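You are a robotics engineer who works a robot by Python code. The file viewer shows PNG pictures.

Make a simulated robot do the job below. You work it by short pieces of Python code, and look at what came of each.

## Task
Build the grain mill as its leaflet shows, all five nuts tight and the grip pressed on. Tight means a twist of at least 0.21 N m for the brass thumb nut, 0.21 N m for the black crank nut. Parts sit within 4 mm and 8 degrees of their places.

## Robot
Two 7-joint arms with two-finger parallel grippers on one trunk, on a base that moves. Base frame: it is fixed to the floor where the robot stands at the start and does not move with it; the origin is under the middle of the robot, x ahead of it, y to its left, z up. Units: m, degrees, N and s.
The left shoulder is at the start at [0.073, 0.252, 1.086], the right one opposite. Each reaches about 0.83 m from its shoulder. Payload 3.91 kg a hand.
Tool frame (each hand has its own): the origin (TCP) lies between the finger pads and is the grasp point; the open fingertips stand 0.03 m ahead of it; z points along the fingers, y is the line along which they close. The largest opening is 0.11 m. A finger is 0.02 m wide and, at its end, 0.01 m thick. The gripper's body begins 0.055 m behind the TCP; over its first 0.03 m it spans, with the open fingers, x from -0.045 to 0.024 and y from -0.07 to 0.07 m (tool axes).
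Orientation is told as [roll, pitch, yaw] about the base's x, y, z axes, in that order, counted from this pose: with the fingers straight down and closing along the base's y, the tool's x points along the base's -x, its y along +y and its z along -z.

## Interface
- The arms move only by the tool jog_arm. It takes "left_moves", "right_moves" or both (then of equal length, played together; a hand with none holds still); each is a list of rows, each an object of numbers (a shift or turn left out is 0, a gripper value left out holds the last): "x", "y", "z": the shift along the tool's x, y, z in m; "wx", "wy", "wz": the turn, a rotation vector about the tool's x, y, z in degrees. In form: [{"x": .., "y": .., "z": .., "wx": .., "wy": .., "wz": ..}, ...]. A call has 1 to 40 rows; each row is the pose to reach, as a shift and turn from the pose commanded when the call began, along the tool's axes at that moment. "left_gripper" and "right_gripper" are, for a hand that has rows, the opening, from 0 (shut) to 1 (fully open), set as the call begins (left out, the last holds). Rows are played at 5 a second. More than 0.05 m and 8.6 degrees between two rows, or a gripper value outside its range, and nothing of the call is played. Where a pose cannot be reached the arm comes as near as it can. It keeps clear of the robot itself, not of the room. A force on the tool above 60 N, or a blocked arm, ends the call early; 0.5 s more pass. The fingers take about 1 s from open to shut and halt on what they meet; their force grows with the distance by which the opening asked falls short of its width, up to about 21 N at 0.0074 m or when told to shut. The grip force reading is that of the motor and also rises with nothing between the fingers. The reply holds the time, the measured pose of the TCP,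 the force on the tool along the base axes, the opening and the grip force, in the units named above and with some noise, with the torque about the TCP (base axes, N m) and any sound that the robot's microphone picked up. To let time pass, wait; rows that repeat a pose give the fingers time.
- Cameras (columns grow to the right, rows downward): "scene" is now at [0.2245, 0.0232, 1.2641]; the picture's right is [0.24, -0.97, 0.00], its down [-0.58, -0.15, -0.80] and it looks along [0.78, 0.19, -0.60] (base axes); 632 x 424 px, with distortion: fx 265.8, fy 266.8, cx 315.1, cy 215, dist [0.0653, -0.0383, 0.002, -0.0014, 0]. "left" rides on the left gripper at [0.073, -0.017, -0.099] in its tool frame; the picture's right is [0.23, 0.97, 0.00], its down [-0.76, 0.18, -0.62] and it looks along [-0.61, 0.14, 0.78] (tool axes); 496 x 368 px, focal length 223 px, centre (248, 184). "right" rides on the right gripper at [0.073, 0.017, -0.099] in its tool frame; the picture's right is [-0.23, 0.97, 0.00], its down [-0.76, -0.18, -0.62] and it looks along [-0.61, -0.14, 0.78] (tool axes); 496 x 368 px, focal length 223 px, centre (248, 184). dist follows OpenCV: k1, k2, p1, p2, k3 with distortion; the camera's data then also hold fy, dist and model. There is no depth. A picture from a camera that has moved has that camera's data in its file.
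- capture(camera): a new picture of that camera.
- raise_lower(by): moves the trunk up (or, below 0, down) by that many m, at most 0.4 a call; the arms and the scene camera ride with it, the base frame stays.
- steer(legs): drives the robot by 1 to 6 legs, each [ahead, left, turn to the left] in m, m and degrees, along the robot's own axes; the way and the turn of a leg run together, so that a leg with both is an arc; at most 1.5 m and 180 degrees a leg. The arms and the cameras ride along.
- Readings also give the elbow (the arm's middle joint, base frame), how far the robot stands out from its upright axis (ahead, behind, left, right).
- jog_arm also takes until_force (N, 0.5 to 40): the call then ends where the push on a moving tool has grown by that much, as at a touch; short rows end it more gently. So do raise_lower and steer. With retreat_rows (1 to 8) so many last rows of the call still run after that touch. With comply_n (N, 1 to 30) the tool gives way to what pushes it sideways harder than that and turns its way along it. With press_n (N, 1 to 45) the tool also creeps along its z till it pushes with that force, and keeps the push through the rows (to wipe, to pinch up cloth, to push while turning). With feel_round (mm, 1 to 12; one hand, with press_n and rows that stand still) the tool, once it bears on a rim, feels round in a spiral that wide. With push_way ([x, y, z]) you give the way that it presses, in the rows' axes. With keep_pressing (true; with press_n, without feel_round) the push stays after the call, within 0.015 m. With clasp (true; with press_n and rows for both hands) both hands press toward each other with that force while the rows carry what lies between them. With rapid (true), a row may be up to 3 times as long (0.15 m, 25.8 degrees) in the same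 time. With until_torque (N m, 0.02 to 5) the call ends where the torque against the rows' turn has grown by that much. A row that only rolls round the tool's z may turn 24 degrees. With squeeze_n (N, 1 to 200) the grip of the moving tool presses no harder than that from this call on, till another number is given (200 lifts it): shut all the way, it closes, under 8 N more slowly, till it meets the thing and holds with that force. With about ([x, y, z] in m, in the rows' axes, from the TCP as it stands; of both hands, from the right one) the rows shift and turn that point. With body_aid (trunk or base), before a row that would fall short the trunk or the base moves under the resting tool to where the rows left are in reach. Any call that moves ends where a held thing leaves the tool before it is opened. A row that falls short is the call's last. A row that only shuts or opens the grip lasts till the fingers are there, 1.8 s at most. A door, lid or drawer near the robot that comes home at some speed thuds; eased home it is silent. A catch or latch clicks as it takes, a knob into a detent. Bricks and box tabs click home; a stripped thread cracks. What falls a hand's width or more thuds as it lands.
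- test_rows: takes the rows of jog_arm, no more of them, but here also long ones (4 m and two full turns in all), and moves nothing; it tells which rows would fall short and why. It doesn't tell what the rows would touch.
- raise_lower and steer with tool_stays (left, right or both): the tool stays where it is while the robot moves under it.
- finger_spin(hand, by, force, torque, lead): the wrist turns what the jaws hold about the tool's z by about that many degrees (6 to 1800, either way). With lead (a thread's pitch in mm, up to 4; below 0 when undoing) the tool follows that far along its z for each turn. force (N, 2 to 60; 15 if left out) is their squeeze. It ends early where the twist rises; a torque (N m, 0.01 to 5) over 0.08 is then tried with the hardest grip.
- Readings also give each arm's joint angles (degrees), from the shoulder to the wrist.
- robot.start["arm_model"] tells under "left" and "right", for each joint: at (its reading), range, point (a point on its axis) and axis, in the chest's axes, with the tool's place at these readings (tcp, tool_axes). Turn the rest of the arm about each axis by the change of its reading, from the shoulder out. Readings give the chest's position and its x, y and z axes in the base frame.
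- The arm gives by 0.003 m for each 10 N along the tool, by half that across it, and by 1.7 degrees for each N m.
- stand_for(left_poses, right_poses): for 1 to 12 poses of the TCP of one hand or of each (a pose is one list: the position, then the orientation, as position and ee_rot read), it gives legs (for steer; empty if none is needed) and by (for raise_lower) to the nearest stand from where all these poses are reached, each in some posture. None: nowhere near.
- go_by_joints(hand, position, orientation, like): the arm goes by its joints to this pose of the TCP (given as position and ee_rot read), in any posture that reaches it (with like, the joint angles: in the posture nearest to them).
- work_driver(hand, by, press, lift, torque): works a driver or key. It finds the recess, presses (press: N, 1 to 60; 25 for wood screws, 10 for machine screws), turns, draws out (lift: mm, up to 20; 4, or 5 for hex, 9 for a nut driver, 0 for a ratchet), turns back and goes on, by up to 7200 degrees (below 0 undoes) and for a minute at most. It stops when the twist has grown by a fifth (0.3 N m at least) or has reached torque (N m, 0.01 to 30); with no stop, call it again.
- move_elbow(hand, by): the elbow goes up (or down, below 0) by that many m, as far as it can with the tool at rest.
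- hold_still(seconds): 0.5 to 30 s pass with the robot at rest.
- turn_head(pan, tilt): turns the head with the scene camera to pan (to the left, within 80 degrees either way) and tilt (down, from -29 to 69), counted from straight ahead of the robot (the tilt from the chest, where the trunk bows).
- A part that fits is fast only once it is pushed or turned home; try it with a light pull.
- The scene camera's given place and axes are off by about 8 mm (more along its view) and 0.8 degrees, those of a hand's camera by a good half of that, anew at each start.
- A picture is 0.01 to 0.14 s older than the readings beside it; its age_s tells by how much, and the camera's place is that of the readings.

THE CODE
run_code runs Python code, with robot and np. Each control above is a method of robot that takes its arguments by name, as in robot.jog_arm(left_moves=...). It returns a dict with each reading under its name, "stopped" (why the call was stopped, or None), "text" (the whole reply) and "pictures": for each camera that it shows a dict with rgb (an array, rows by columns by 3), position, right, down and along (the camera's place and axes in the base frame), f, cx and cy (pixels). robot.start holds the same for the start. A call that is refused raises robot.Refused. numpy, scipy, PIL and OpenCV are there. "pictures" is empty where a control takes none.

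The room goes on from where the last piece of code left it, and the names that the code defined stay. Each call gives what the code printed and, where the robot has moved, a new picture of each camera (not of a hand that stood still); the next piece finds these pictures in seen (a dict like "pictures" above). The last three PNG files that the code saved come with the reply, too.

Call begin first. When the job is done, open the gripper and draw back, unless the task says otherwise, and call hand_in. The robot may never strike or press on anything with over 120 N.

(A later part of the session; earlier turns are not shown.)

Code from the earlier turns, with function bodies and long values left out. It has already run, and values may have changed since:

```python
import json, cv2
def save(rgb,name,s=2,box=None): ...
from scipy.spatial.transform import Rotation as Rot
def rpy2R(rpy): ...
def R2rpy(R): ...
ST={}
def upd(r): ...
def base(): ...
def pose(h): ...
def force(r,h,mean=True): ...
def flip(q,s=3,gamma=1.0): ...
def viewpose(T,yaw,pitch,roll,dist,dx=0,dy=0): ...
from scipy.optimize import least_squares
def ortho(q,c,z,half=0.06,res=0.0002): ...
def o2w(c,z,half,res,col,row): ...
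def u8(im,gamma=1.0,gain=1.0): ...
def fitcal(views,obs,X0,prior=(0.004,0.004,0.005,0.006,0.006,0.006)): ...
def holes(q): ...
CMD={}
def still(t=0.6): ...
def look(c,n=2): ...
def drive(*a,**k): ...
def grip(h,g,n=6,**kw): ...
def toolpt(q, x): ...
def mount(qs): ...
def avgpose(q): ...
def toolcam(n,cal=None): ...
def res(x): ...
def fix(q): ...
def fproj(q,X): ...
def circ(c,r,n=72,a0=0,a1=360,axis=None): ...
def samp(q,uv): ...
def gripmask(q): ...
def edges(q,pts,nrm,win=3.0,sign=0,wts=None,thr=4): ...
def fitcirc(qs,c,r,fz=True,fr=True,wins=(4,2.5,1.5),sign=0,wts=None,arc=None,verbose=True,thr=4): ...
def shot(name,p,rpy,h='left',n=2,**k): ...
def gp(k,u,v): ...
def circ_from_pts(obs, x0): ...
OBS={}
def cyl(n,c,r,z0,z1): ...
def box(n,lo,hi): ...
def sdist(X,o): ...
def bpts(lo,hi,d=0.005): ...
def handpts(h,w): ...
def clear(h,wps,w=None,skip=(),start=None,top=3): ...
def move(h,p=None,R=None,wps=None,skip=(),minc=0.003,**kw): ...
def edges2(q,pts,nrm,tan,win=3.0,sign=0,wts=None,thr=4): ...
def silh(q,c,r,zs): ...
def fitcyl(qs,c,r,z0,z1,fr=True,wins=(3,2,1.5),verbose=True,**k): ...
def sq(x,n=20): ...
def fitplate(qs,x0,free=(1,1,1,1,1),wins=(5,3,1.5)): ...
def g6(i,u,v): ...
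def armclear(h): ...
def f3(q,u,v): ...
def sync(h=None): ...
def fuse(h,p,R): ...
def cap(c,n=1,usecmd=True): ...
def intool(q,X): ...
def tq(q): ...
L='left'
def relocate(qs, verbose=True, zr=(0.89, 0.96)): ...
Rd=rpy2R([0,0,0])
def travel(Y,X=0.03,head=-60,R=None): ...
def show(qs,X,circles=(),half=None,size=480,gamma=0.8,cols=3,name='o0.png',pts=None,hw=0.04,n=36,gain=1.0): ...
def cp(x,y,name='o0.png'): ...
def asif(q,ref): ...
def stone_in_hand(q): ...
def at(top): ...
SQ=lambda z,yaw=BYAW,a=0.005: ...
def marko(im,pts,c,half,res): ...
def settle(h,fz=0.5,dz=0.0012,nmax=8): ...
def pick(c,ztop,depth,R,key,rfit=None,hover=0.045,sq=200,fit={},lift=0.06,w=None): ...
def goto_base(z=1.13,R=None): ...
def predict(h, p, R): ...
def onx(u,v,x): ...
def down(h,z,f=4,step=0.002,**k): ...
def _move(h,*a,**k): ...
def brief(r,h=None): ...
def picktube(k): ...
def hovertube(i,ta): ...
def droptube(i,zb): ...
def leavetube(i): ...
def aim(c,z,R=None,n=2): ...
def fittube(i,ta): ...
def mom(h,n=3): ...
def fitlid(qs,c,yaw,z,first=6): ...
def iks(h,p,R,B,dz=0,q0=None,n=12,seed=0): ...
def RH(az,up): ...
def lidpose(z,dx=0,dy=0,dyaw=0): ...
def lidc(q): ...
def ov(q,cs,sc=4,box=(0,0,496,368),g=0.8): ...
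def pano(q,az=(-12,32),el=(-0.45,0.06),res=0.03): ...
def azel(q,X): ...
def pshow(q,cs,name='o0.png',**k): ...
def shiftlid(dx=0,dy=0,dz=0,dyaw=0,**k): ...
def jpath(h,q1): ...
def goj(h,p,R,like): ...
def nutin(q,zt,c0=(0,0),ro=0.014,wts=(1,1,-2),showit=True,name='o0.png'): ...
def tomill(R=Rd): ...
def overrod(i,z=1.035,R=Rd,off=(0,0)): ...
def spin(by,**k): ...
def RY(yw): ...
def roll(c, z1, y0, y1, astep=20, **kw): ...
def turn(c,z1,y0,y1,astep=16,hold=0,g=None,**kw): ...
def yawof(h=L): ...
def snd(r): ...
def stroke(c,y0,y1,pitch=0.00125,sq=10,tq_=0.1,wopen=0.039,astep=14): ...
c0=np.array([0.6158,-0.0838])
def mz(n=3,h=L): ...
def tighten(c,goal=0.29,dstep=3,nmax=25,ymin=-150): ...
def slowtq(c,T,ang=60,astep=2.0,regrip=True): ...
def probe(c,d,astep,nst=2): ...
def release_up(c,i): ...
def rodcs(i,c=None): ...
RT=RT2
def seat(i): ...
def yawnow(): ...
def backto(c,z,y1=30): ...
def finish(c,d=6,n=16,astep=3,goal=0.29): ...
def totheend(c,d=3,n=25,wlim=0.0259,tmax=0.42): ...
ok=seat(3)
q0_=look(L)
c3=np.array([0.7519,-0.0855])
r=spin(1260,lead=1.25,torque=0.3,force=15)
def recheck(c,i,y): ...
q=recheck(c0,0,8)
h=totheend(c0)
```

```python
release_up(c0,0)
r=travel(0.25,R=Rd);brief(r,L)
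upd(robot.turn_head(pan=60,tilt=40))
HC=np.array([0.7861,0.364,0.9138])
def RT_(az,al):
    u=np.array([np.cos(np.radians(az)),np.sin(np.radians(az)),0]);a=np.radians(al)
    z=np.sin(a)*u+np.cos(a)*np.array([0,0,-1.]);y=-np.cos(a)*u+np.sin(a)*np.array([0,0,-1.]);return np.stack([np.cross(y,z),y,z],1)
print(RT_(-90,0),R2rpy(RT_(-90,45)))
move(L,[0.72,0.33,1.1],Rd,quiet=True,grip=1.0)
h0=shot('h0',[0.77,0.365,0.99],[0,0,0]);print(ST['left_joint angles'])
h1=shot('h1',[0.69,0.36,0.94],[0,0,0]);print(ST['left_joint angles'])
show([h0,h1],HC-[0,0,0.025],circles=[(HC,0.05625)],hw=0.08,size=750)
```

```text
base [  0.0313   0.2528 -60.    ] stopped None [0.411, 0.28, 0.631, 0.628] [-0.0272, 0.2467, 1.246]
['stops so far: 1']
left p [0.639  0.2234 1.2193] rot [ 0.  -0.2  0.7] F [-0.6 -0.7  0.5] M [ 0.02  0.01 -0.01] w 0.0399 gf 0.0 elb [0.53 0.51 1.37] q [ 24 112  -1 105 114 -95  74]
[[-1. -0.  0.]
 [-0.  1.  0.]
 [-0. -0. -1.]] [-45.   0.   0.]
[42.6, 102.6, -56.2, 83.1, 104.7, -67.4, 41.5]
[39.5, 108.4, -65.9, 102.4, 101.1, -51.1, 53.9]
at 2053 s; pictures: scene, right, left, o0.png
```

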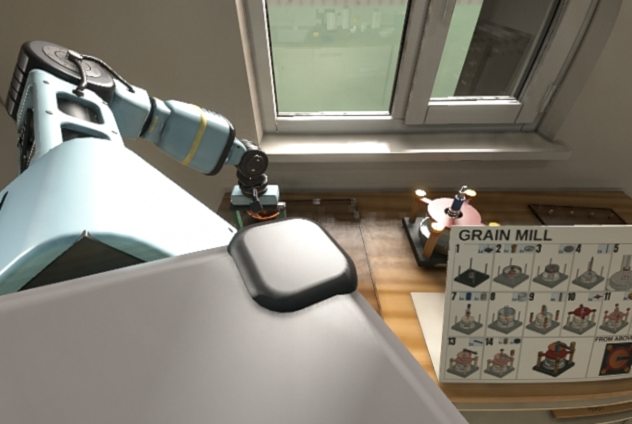

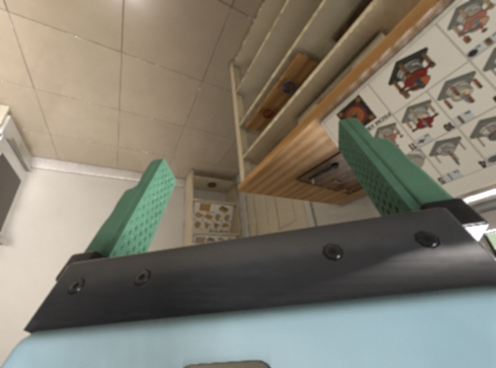

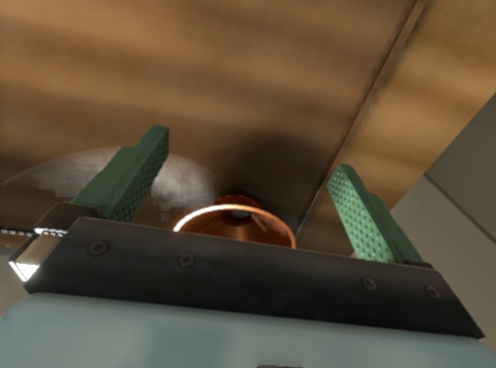

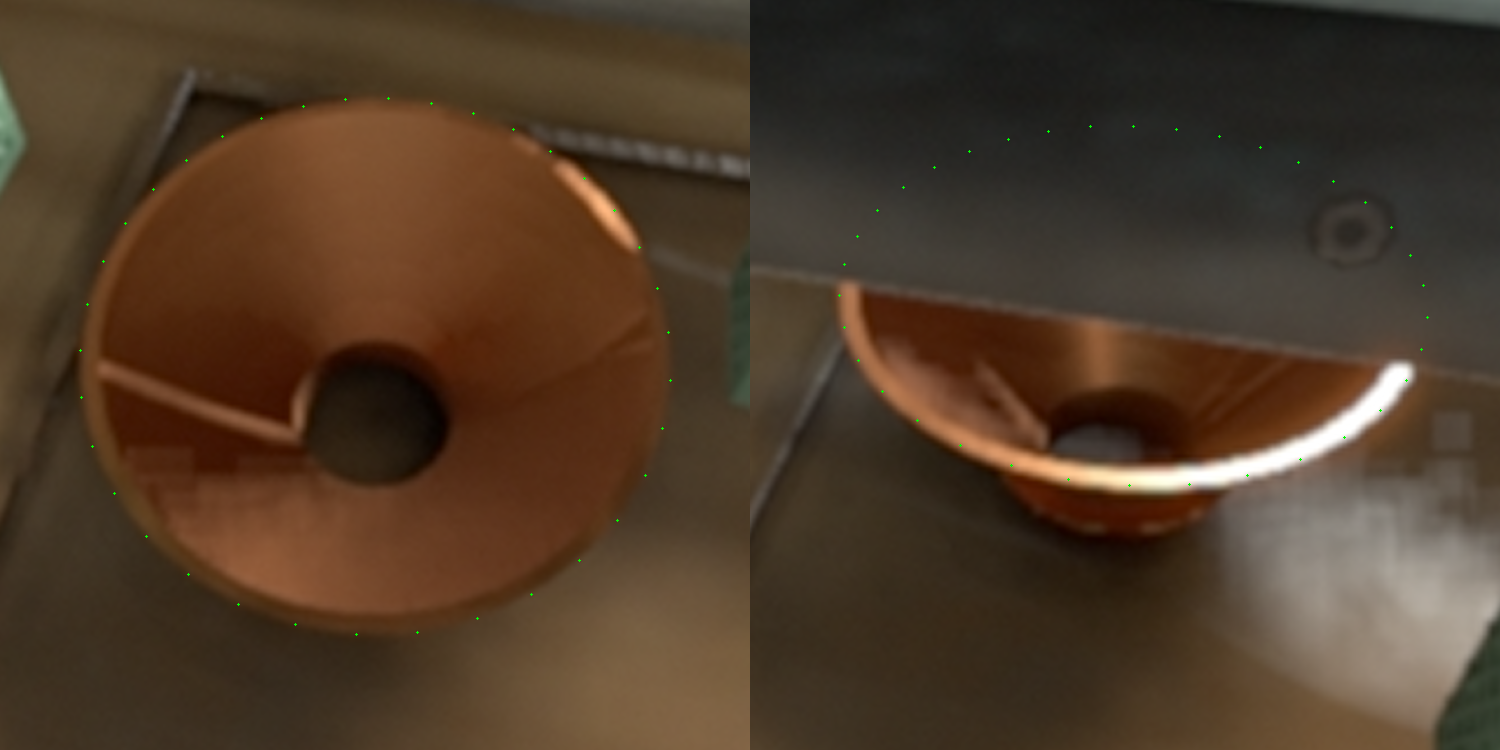

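```python
Rs=rpy2R([0,-42,0]);print(Rs[:,2]);
if Rs[0,2]<0: Rs=rpy2R([0,42,0])
wps=[(np.array([0.67,0.36,0.95]),Rs),(np.array([0.69,0.364,0.90]),Rs)]
print(clear(L,wps),predict(L,*wps[-1]))
move(L,wps=wps,quiet=True,step=0.02);h2=look(L,4);print(ST['left_joint angles'],h2['position'])
def vortho(q,c,half=0.07,zc=0.885,res=0.00015):
    d=np.r_[c[:2]-q['position'][:2],0];d/=np.linalg.norm(d);s=np.cross(d,[0,0,1.])
    a=np.arange(-half,half,res);b=np.arange(0.045,-0.045,-res)
    X=np.r_[c[:2],zc]+a[None,:,None]*s+b[:,None,None]*np.array([0,0,1.])
    uv=fproj(q,X).astype(np.float32);im=np.clip(cv2.remap(q['rgb'].astype(np.float32),uv[...,0],uv[...,1],cv2.INTER_CUBIC),0,255);im=(255*(im/255)**0.65).astype(np.uint8)
    for t in np.arange(-0.06,0.061,0.01):
        for z in np.arange(np.ceil((zc-0.045)*100)/100,zc+0.045,0.01):
            u=int(round((t+half)/res));v=int(round((zc+0.045-z)/res));cv2.circle(im,(u,v),1,(0,255,0),-1)
            if abs(t+0.06)<1e-6: cv2.putText(im,'%.2f'%z,(0,v+4),0,0.45,(255,255,0),1)
    return im
save(vortho(h2,HC),'o0.png',1.5)
```

```text
[ 0.6691  0.     -0.7431]
[('counter', 0.012), ('hopper', 0.0307), ('sill', 0.1695)] ([0.384, 0.508, 0.325], array([ 49., 104., -90., 121.,  12., -54., 128.]), array([0.53, 0.55, 1.28]))
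[43.0, 104.5, -85.9, 121.2, 11.6, -53.1, 129.8] [0.5702 0.3433 0.9209]
at 2056 s; pictures: scene, left, o0.png
```

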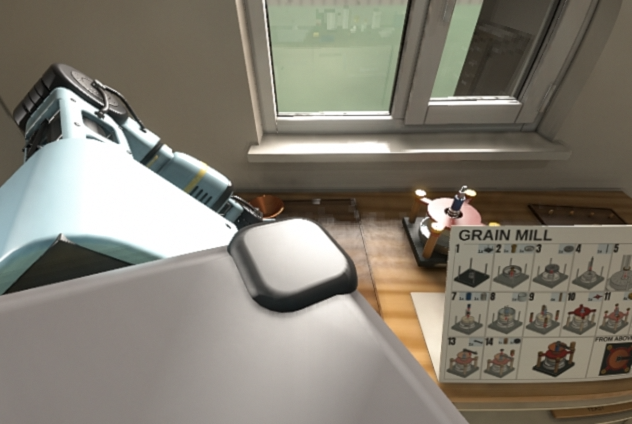

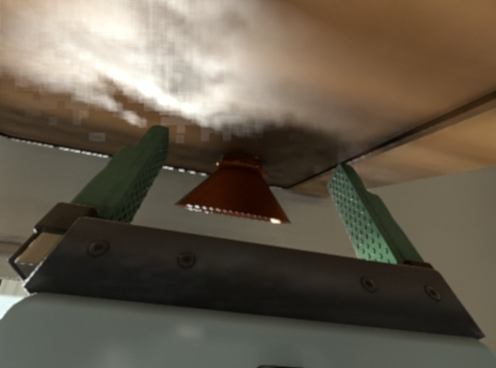

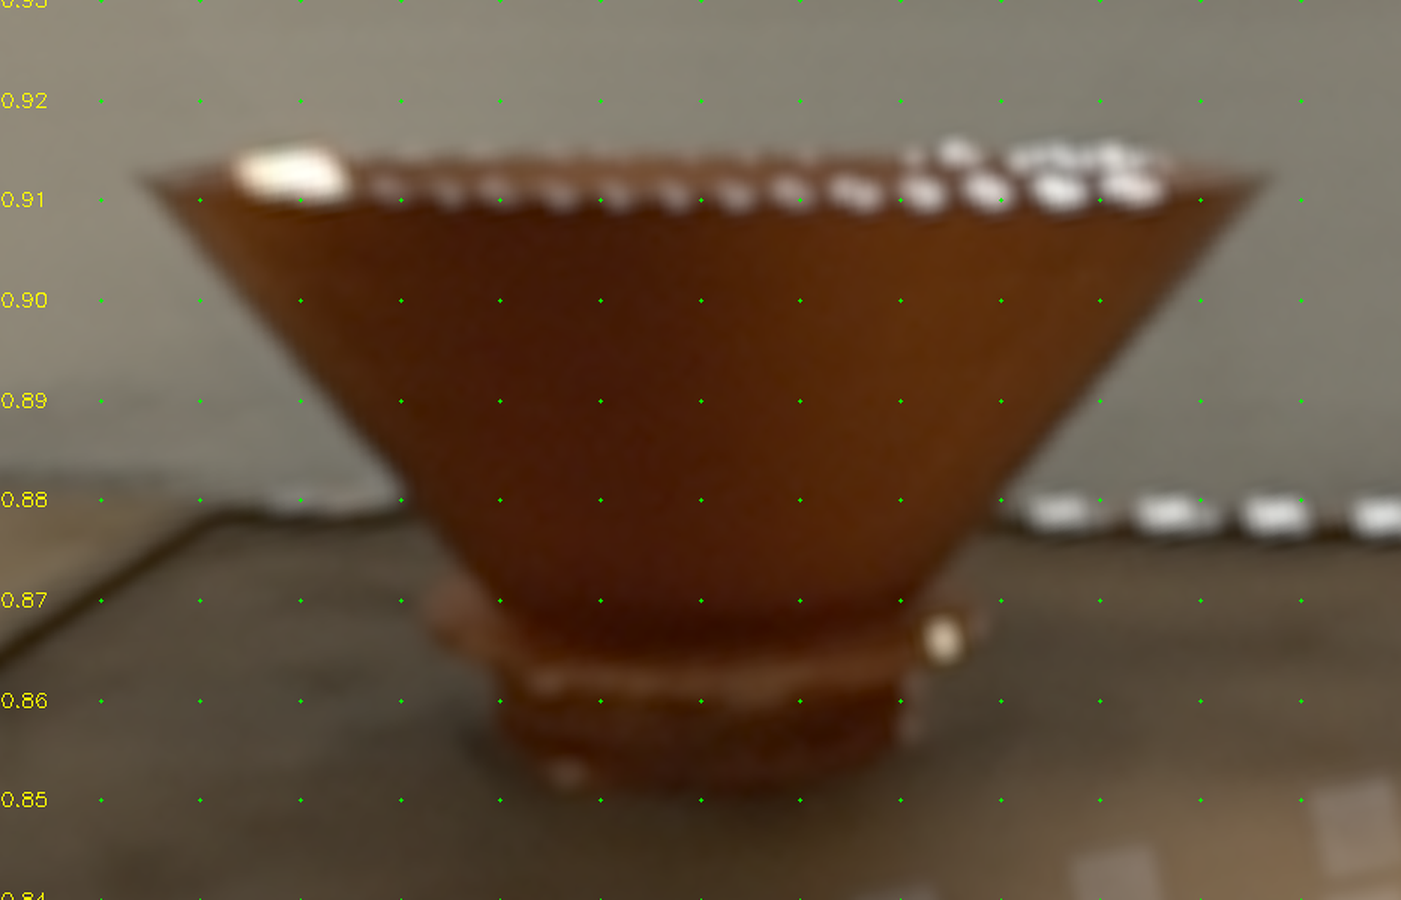

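```python
c,rr=fitcirc([h0,h2],[0.7861,0.364,0.9125],0.056,wins=(3,2,1.5),sign=-1,wts=(1,0,-1),arc=(-110,110))
c_,rr_=fitcirc([h0],[0.7861,0.364,0.9122],0.056,fz=False,wins=(3,2,1.5),sign=-1,wts=(1,0,-1))
HC=np.array([c_[0],c_[1],0.9122]);HR=rr_
AL=38.5;az=-60;Rg_=RT_(az,AL);u=np.array([np.cos(np.radians(az)),np.sin(np.radians(az)),0])
rim=HC-u*(HR-0.0018);tcp=rim+Rg_[:,2]*(0.023-0.03);print(HC,HR,tcp)
move(L,[0.69,0.38,0.99],Rs,quiet=True,grip=0.024/0.11)
wps=[(tcp-Rg_[:,2]*0.07,Rg_)];print(clear(L,wps),predict(L,tcp,Rg_))
move(L,wps=wps,quiet=True);h3=look(L)
r=move(L,tcp-Rg_[:,2]*0.03,Rg_,skip=('hopper',),step=0.01);h4=look(L)
show([h3,h4],HC,circles=[(HC,HR),(HC-[0,0,0.043],0.018)],pts=[rim,tcp+Rg_[:,2]*0.03],hw=0.09,size=750)
```

```text
circle [0.7866 0.364  0.9129] D 0.1127 n [60, 38] med 0.18
circle [0.787  0.3641 0.9122] D 0.113 n [57] med 0.23
[0.787  0.3641 0.9122] 0.05649844716433889 [0.7575 0.4152 0.9177]
[('hopper', 0.0429), ('counter', 0.0762), ('sill', 0.1153)] ([0.384, 0.518, 0.497], array([ 38., 109., -91.,  88.,  32.,  25., 150.]), array([0.52, 0.55, 1.31]))
left p [0.7479 0.4314 0.9411] rot [-38.5  -0.1  30.1] F [-0.4 -0.3  0.1] M [ 0.01 -0.03 -0.01] w 0.0243 gf 0.1 elb [0.52 0.53 1.35] q [ 24 114 -85  91  47  31 140]
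at 2061 s; pictures: scene, left, o0.png
```

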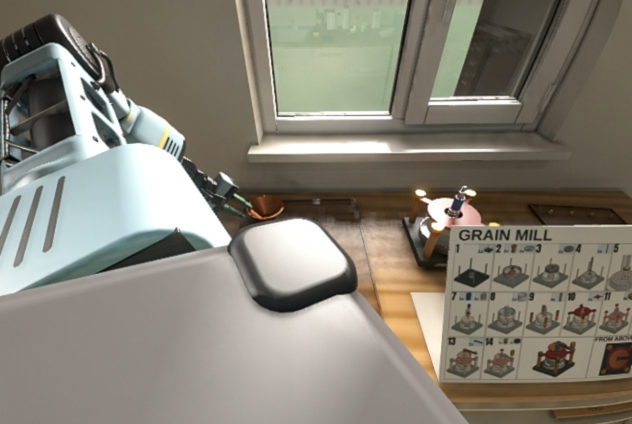

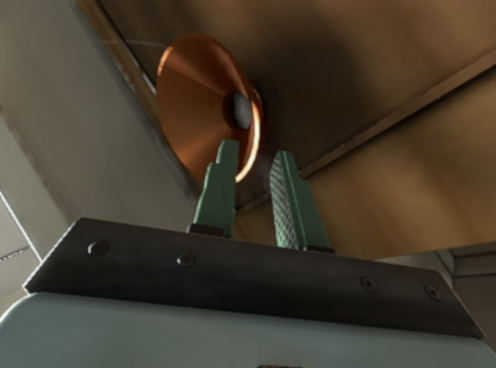

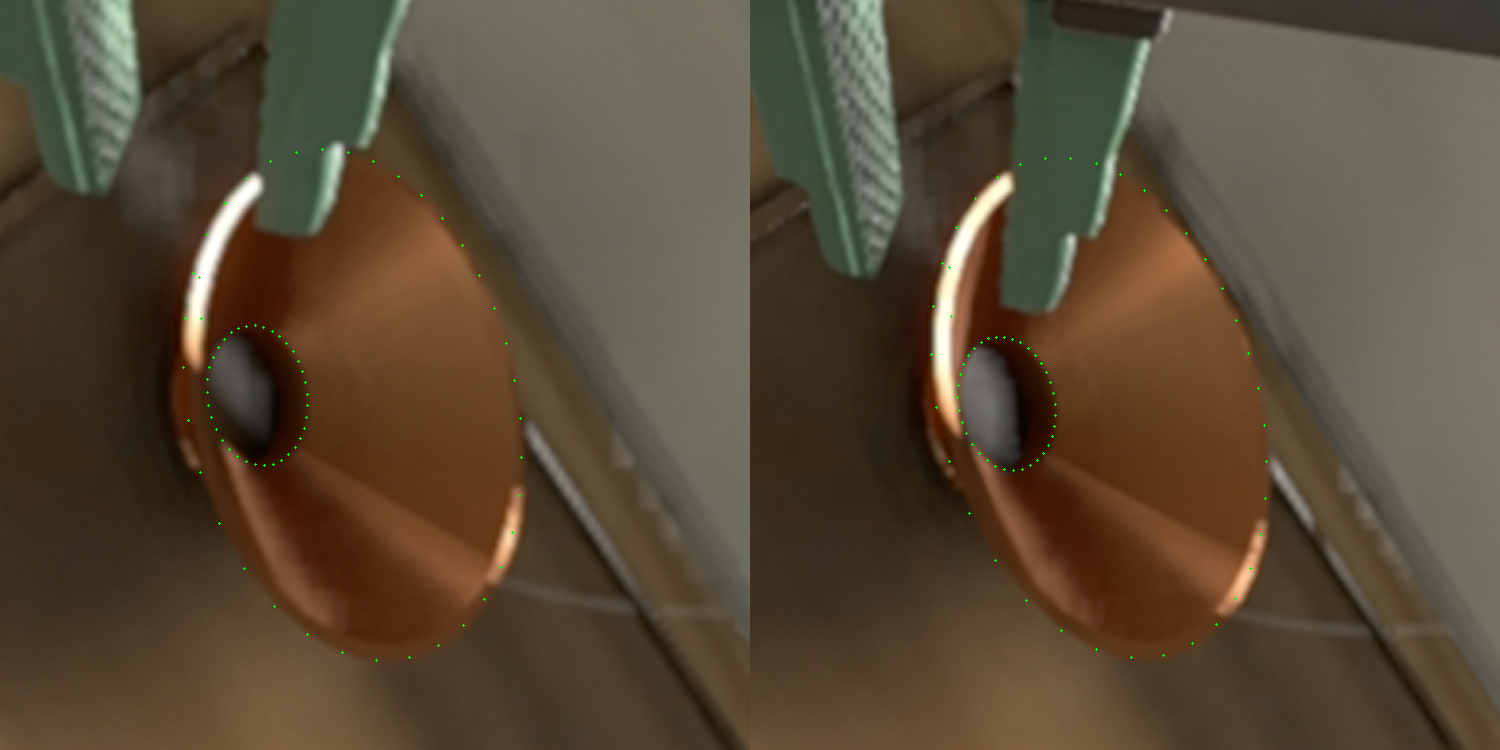

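```python
r=move(L,tcp,Rg_,skip='all',step=0.004,until_force=2.5);assert not r['stopped'];h5=look(L)
grip(L,0.009/0.11,n=4);r=grip(L,0.0,n=5,squeeze_n=200);brief(r,L);h6=look(L,3)
r=move(L,CMD[L][0]+[0,0,0.02],skip='all',step=0.003,quiet=True);h7=look(L,3);print(mom(L,2),ST['left_gripper_width'])
show([h5,h6,asif(h7,h6)],HC,circles=[(HC,HR),(HC-[0,0,0.043],0.018)],hw=0.085,size=640)
```

```text
left p [0.7564 0.4152 0.9161] rot [-38.5  -0.1  30.1] F [-0.6 -0.4 -0.9] M [-0.01 -0.01 -0.03] w 0.0243 gf 0.1 elb [0.53 0.53 1.33] q [ 23 110 -82  88  46  28 140]
left p [0.7583 0.413  0.9187] rot [-38.9  -0.3  30. ] F [ 0.3 -0.3  1.5] M [-0.17 -0.17  0.02] w 0.0027 gf 21.0 elb [0.53 0.53 1.33] q [ 24 110 -82  88  47  28 140]
(array([-0.27,  0.11, -1.17]), array([-0.071,  0.003,  0.01 ])) 0.0027
at 2071 s; pictures: scene, left, o0.png
```

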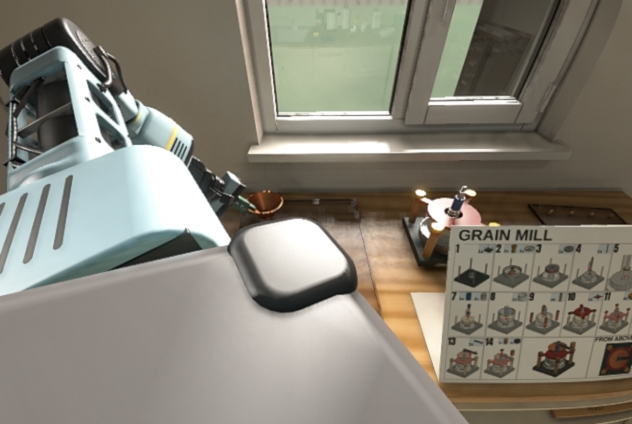

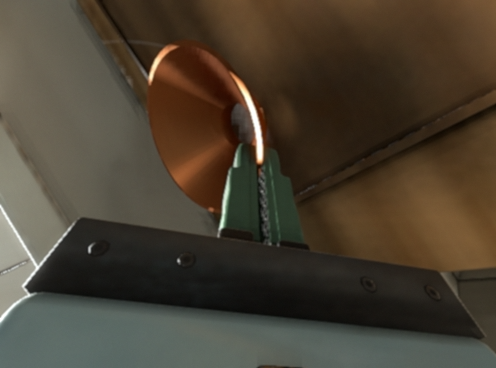

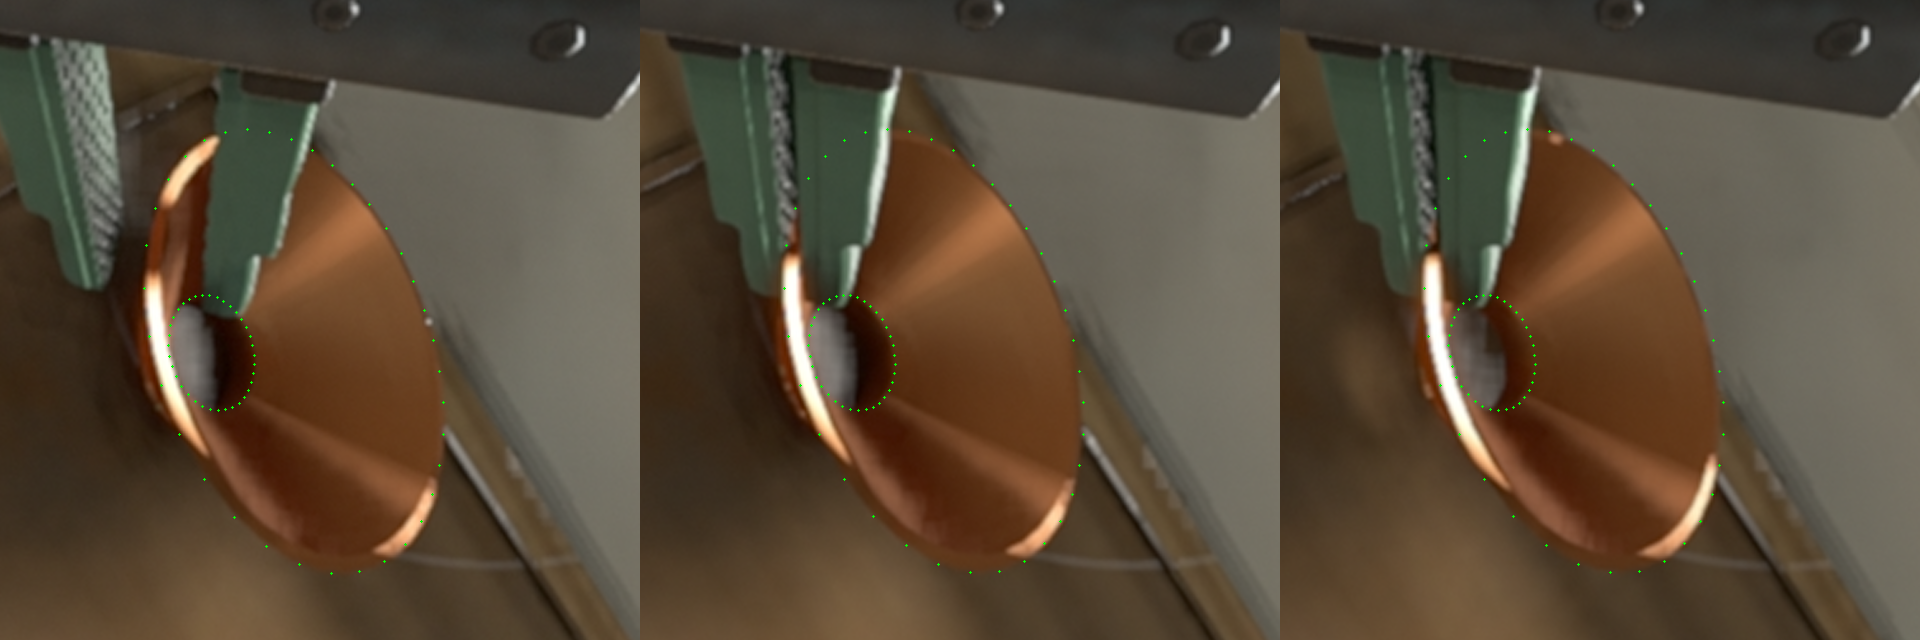

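```python
def fithop(q,x0=None,verbose=True):
    x=np.zeros(5) if x0 is None else np.array(x0,float)   # shift of the rim centre, tilt (rad)
    def geo(x):
        Rr=Rot.from_rotvec([x[3],x[4],0]).as_matrix();U=circ([0,0,0],1,120)
        return [(HC+x[:3]+(U*HR)@Rr.T,U@Rr.T),(HC+x[:3]+(U*0.018-[0,0,0.043])@Rr.T,U@Rr.T)]
    U=circ([0,0,0],1,120);ang=(np.degrees(np.arctan2(U[:,1],U[:,0]))-az+180)%360-180   # 0 = side opposite the fingers
    sel=[(ang>-105)&(ang<85),(ang>-70)&(ang<70)]
    for win in (3,2,1.5):
        D=[]
        for (P,N),s,sg,w in zip(geo(x),sel,(-1,1),((1,0,-1),(1,0,0))):
            q.setdefault('mask',np.ones(q['rgb'].shape[:2],bool));e,n,ok=edges(q,P,N,win,sg,w,3);D.append((e,n,ok&s))
        def rs(y): return np.concatenate([((fproj(q,P)-e)*n).sum(1)[ok] for (P,N),(e,n,ok) in zip(geo(y),D)]+[y[:3]/0.002,y[3:]/0.04])
        s_=least_squares(rs,x,x_scale=[.001,.001,.001,.02,.02],loss='cauchy',f_scale=0.4);x=s_.x
    if verbose: print('shift',(x[:3]*1000).round(2),'tilt',np.degrees(x[3:]).round(2),[int(d[2].sum()) for d in D],np.median(np.abs(s_.fun)).round(2))
    return x,geo
x5,_=fithop(dict(h5));x6,_=fithop(dict(h6));t7=asif(h7,h6);x7,geo=fithop(t7)
dx=x7-x5;print((dx[:3]*1000).round(2),np.degrees(dx[3:]).round(2))
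Rr=Rot.from_rotvec([dx[3],dx[4],0]).as_matrix();T6=h6['T']
axis_t=T6[1].T@(Rr@[0,0,1.]);spout_t=T6[1].T@(HC+dx[:3]+Rr@[0,0,-0.055]-T6[0]);print(axis_t,spout_t,np.degrees(np.arctan2(-axis_t[1],-axis_t[2])))
show([t7],HC,pts=np.vstack([g[0] for g in geo(x7)]),hw=0.085,size=800)
```

```text
shift [-0.1   0.46  0.06] tilt [-0.8   0.63] [63, 46] 0.23
shift [-0.14  0.73 -0.03] tilt [-0.08  0.98] [63, 47] 0.25
shift [-0.14  0.84 -0.25] tilt [0.05 1.26] [62, 41] 0.21
[-0.04  0.38 -0.31] [0.85 0.63]
[-0.0039 -0.6393 -0.769 ] [-0.0002 -0.0065  0.0837] 39.73754568045112
at 2071 s; pictures: o0.png
```

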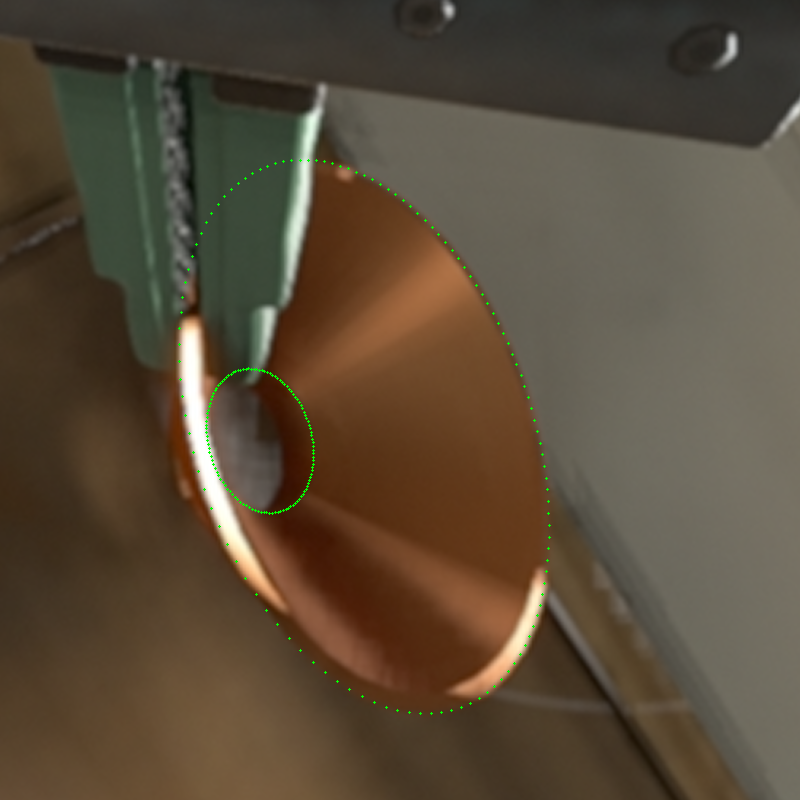

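```python
def hop_pose(c,zb,az_=-90):
    R=RT_(az_,39.7);v=R@axis_t;R=Rot.from_rotvec(np.cross(v,[0,0,1.])).as_matrix()@R
    return np.r_[c[:2],zb]-R@spout_t,R
LCm=np.array([0.6830,-0.1528])
wps=[hop_pose([0.77,0.35],0.98,-60),hop_pose([0.72,0.2],1.08,-75),hop_pose([0.69,0.0],1.08,-90)]
print(clear(L,wps,skip=('hopper',)));OBS.pop('hopper',None)
r=move(L,wps=wps,step=0.025);print(armclear(L));look(L)
r=move(L,*hop_pose(LCm,1.07),step=0.015,until_force=3);print(armclear(L));k1=look(L,3)
x8,_=fithop(asif(k1,h6))
def hopc(q):
    p,R=q['T'];a=R@axis_t;b=p+R@spout_t;return [(b+a*0.055,HR,a),(b+a*0.012,0.018,a),(b,0.021,a)]
mc=[(np.r_[LCm,0.969],0.022),(np.r_[LCm,0.969],0.064),(np.r_[LCm,1.019],0.011),(np.r_[LCm,1.05],0.003)]
show([k1],np.r_[LCm,1.04],circles=mc+hopc(k1),hw=0.11,size=900)
```

```text
[('counter', 0.0556), ('sill', 0.0929), ('wall', 0.1429)]
left p [0.6899 0.0577 1.1396] rot [-40.2   0.    0.1] F [ 1.2  0.  -0.3] M [ 0.07 -0.01 -0.02] w 0.0027 gf 21.5 elb [0.49 0.32 1.47] q [-14 147 -23  97  38  35 172]
[0.372, 0.412, 0.263]
Traceback (most recent call last):
  File "code178", line 8, in <module>
    r=move(L,*hop_pose(LCm,1.07),step=0.015,until_force=3);print(armclear(L));k1=look(L,3)
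  File "code30", line 11, in move
    return _move(h,wps=wps,**kw)
  File "code83", line 12, in _move
    r=__move(h,*a,**k)
  File "code38", line 14, in _move
    if 'every row is in reach' not in t: raise RuntimeError(t)
                                         ^^^^^^^^^^^^^^^^^^^^^
RuntimeError: left hand would fall short: row 1, 2, 3, 4, 5, 6, 7, 8, 9, 10, 11 (row 1: joint 2, 7 at its end (1 is at the shoulder); short by 0.008 m and 0.0 degrees; another posture of the arm reaches the last pose; with body_aid the robot looks for a place from which the rows are in reach)
at 2077 s; pictures: scene, left
```

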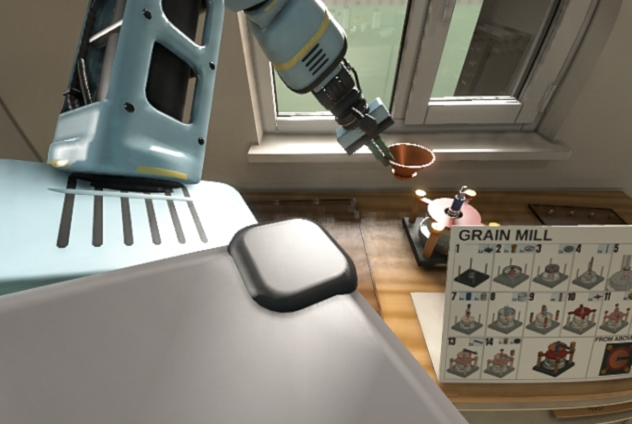

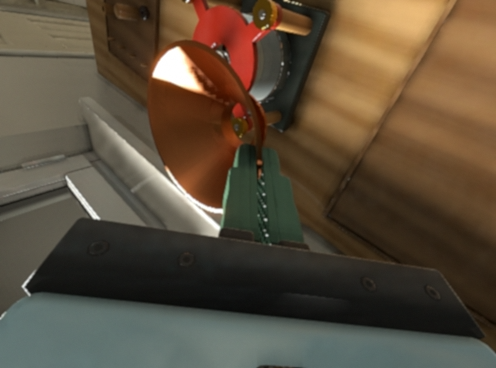

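```python
r=move(L,*hop_pose([0.70,0.10],1.08),step=0.02)
r=drive(0.03,0.0,-60);brief(r,L);look(L)
for zb in (1.07,0.96): print(predict(L,*hop_pose(LCm,zb)))
r=move(L,*hop_pose(LCm,1.07),step=0.015,until_force=3);print(armclear(L));k1=look(L,3)
x8,_=fithop(asif(k1,h6))
def hopc(q):
    p,R=q['T'];a=R@axis_t;b=p+R@spout_t;return [(b+a*0.055,HR,a),(b+a*0.012,0.018,a),(b,0.021,a)]
mc=[(np.r_[LCm,0.969],0.022),(np.r_[LCm,0.969],0.064),(np.r_[LCm,1.019],0.011),(np.r_[LCm,1.05],0.003)]
show([k1],np.r_[LCm,1.04],circles=mc+hopc(k1),hw=0.11,size=900)
```

```text
left p [0.7008 0.159  1.1411] rot [-39.5  -0.1   0. ] F [ 0.5 -0.5 -0.2] M [ 0.06 -0.01  0.02] w 0.0027 gf 21.5 elb [0.48 0.39 1.48] q [ -3 143 -37 101  33  40 165]
base [  0.0276  -0.0004 -60.1   ] stopped None [0.444, 0.28, 0.65, 0.629] [0.0271, 0.0016, 1.2468]
['stops so far: 1']
left p [ 0.7    -0.0924  1.141 ] rot [-39.5  -0.1   0.1] F [-0.6 -0.1 -0.8] M [ 0.04 -0.02 -0.04] w 0.0027 gf 21.4 elb [0.48 0.14 1.48] q [ -3 143 -37 101  33  40 165]
([0.211, 0.317, 0.193], array([ -1., 142., -37., 106.,  34.,  36., 163.]), array([0.49, 0.15, 1.48]))
([0.193, 0.263, 0.142], array([-10., 126., -30., 104.,  31.,  23., 155.]), array([0.54, 0.16, 1.4 ]))
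left p [ 0.6817 -0.0955  1.1298] rot [-39.5  -0.1   0.1] F [ 0.6 -0.4 -0.3] M [ 0.06 -0.04 -0.01] w 0.0027 gf 20.9 elb [0.48 0.15 1.48] q [ -1 142 -37 106  34  36 164]
[0.211, 0.317, 0.193]
shift [-0.25  0.83 -0.03] tilt [0.08 0.31] [51, 16] 0.15
at 2085 s; pictures: scene, right, left, o0.png
```

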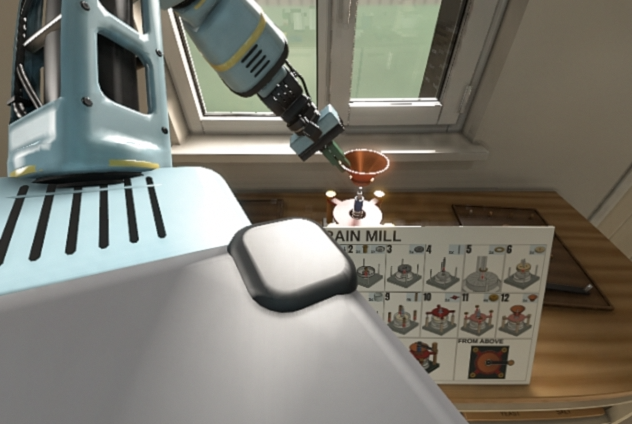

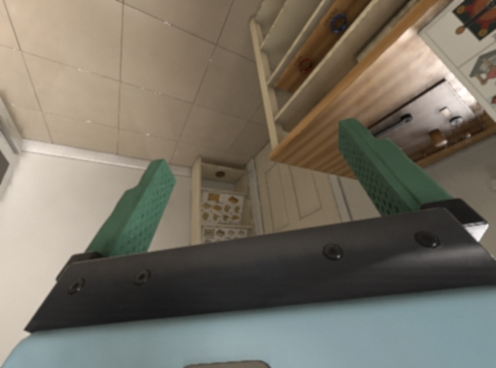

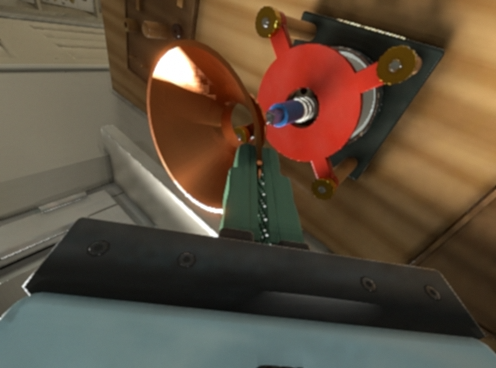

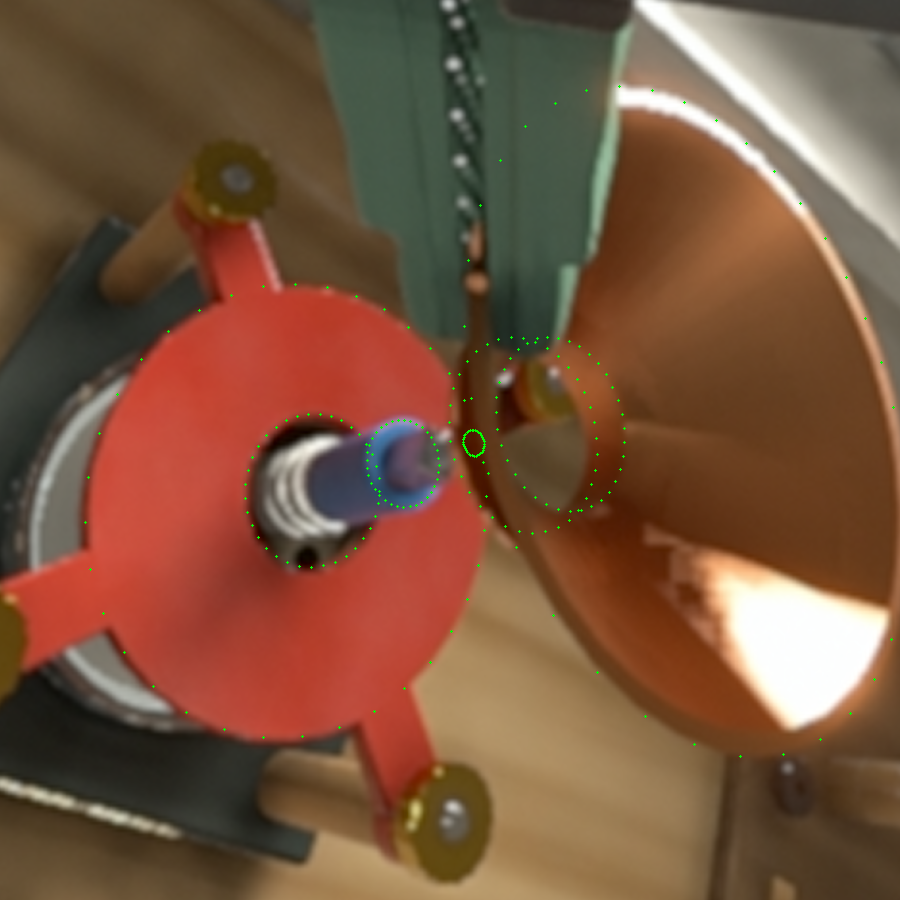

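```python
r=move(L,*hop_pose(LCm,1.03),step=0.005,until_force=2,skip='all',quiet=True);assert not r['stopped'];k2=look(L,2)
r=move(L,*hop_pose(LCm,0.995),step=0.005,until_force=2,skip='all',quiet=True);assert not r['stopped'];k3=look(L,2)
r=move(L,*hop_pose(LCm,0.975),step=0.004,until_force=2,skip='all');assert not r['stopped'];k4=look(L,3)
print(k4['T'][0]+k4['T'][1]@spout_t,CMD[L][0]+CMD[L][1]@spout_t)
show([k4],np.r_[LCm,1.0],circles=mc+hopc(k4),hw=0.09,size=900)
```

```text
left p [ 0.6827 -0.0957  1.0332] rot [-39.9  -0.5   0.1] F [-0.1 -0.1 -1. ] M [0.02 0.01 0.05] w 0.0027 gf 20.3 elb [0.54 0.16 1.42] q [ -8 129 -32 105  34  25 155]
[ 0.6832 -0.1531  0.9744] [ 0.6831 -0.1529  0.9747]
at 2092 s; pictures: scene, left, o0.png
```

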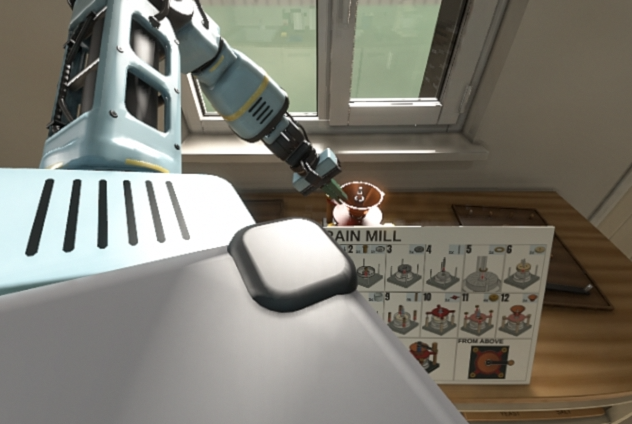

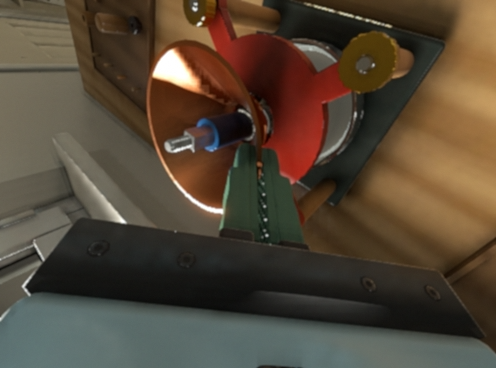

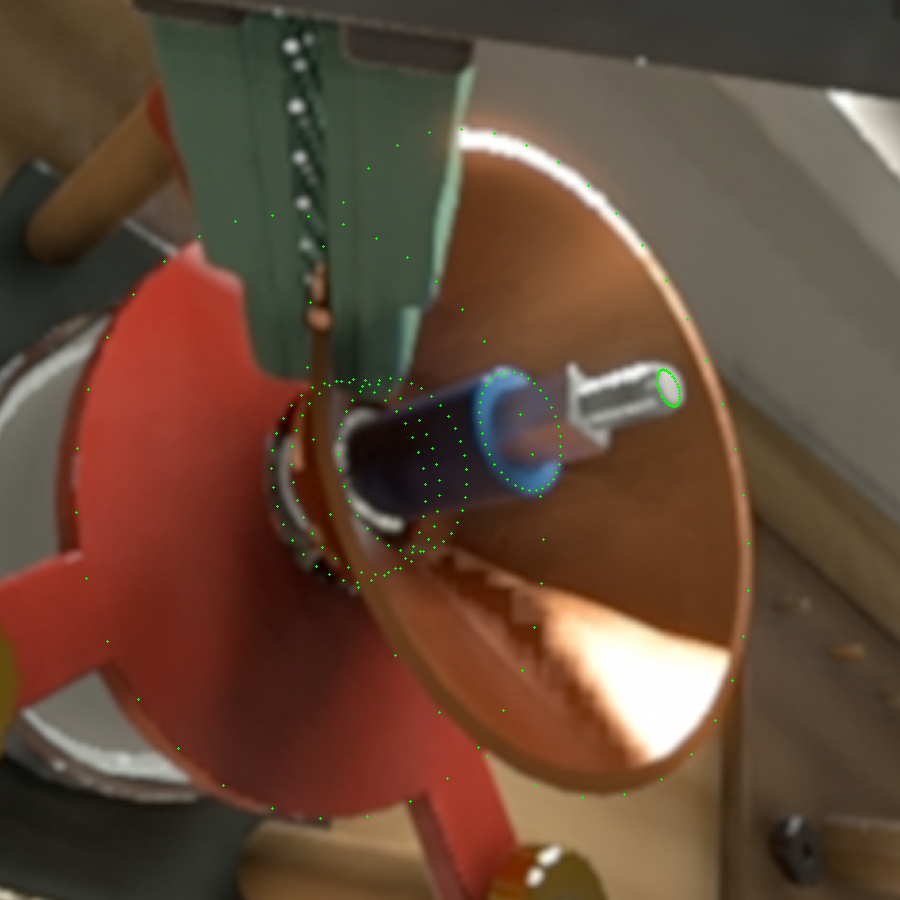

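```python
def zb_(): p,R=pose(L);return (p+R@spout_t).round(4)
r=move(L,*hop_pose(LCm,0.962),step=0.001,until_force=3,skip='all');print(zb_(),r['stopped'])
if not r['stopped']:
    for i in range(8):
        move(L,CMD[L][0]-[0,0,0.0007],skip='all',quiet=True,check=False);r=still(0.5);F=force(r,L);print(zb_(),F.round(1))
        if F[2]>1.0: break
k5=look(L,3)
show([k5],np.r_[LCm,1.0],circles=mc+hopc(k5),hw=0.09,size=900)
```

```text
left p [ 0.6826 -0.094   1.0225] rot [-39.9  -0.5   0.1] F [ 0.7 -0.9 -1.9] M [0.07 0.02 0.04] w 0.0027 gf 21.3 elb [0.54 0.16 1.41] q [-10 127 -31 105  33  24 154]
[ 0.6834 -0.1527  0.9624] None
[ 0.6835 -0.1535  0.9614] [-0.   0.2 -1.1]
[ 0.6836 -0.1535  0.9611] [-0.4 -0.3 -1.2]
[ 0.6839 -0.1541  0.9599] [-0.2  0.1 -1.4]
[ 0.6839 -0.1541  0.9599] [-0.5 -0.5 -0.9]
[ 0.6833 -0.1545  0.9591] [ 0.   0.1 -0.8]
[ 0.6832 -0.1545  0.9591] [-0.2 -0.1 -0.9]
[ 0.6833 -0.1545  0.9591] [0.4 0.2 2.2]
at 2102 s; pictures: scene, left, o0.png
```

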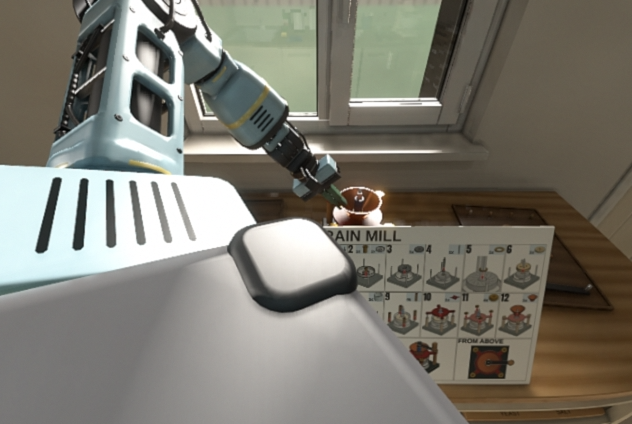

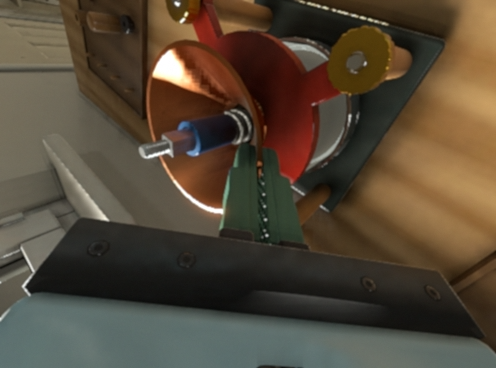

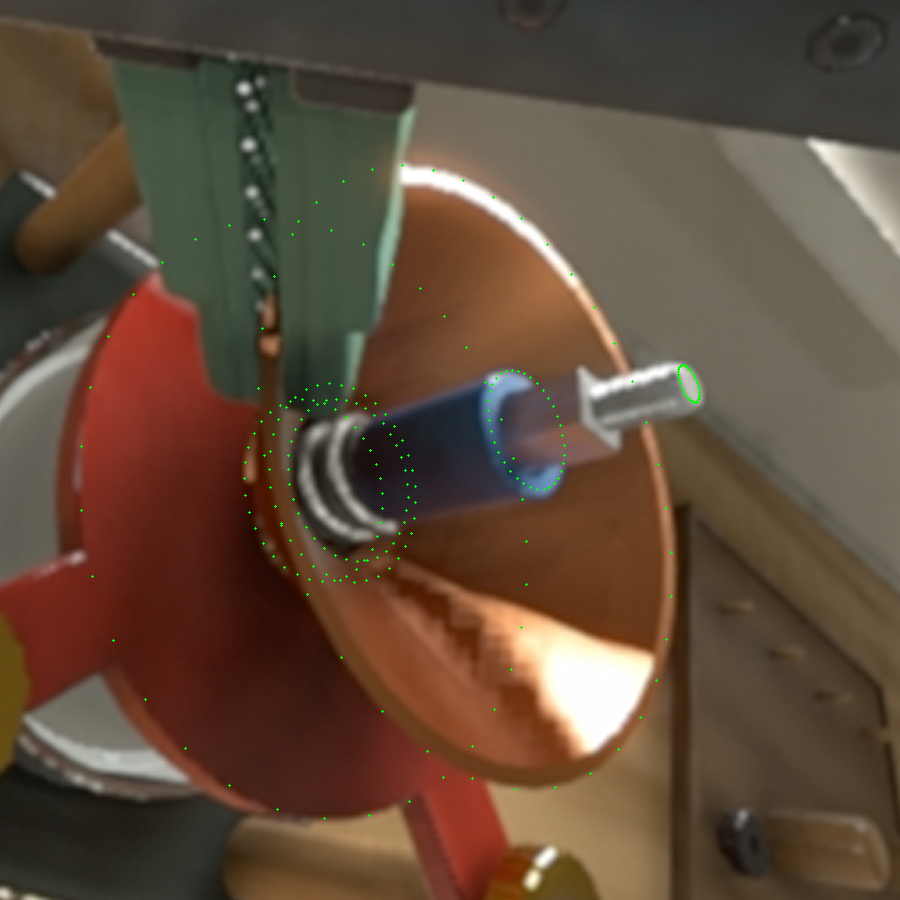

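```python
move(L,CMD[L][0]+[0,0,0.0008],skip='all',quiet=True,check=False)
r=grip(L,0.018/0.11,n=4);brief(r,L)
p,R=CMD[L];r=move(L,p-R[:,2]*0.045,R,skip='all',step=0.005,until_force=2.5);k6=look(L,3)
OBS['hopperin']=('c',LCm[0],LCm[1],0.057,0.969,1.0155)
r=move(L,CMD[L][0]+[0,0.09,0.04],R,step=0.02);k7=look(L,3)
HC0=HC.copy();HC=np.r_[LCm,1.0142];az=-90
for q in (k6,k7): xx,geo=fithop(dict(q))
show([k6,k7],np.r_[LCm,1.0],circles=[(HC,HR),(HC-[0,0,0.043],0.018)],hw=0.1,size=800)
```

```text
left p [ 0.6827 -0.0956  1.0191] rot [-40.   -0.1   0. ] F [-0.1  0.  -0. ] M [0.02 0.02 0.  ] w 0.0179 gf 0.0 elb [0.54 0.16 1.4 ] q [-10 126 -30 104  33  24 154]
left p [ 0.6826 -0.0653  1.0537] rot [-40.   -0.1   0. ] F [-0.5  0.1 -0.1] M [-0.   -0.02  0.03] w 0.0179 gf 0.1 elb [0.52 0.17 1.43] q [ -2 131 -39 106  34  29 154]
left p [0.6838 0.025  1.0936] rot [-40.   -0.2   0. ] F [ 0.7  0.5 -1. ] M [0.02 0.02 0.01] w 0.0179 gf 0.1 elb [0.48 0.21 1.47] q [ 10 137 -58 107  32  42 150]
shift [ 0.09 -2.52 -1.46] tilt [ 0.08 -1.64] [36, 16] 0.14
shift [ 0.37  0.16 -0.36] tilt [ 0.16 -0.63] [31, 20] 0.24
at 2109 s; pictures: scene, left, o0.png
```

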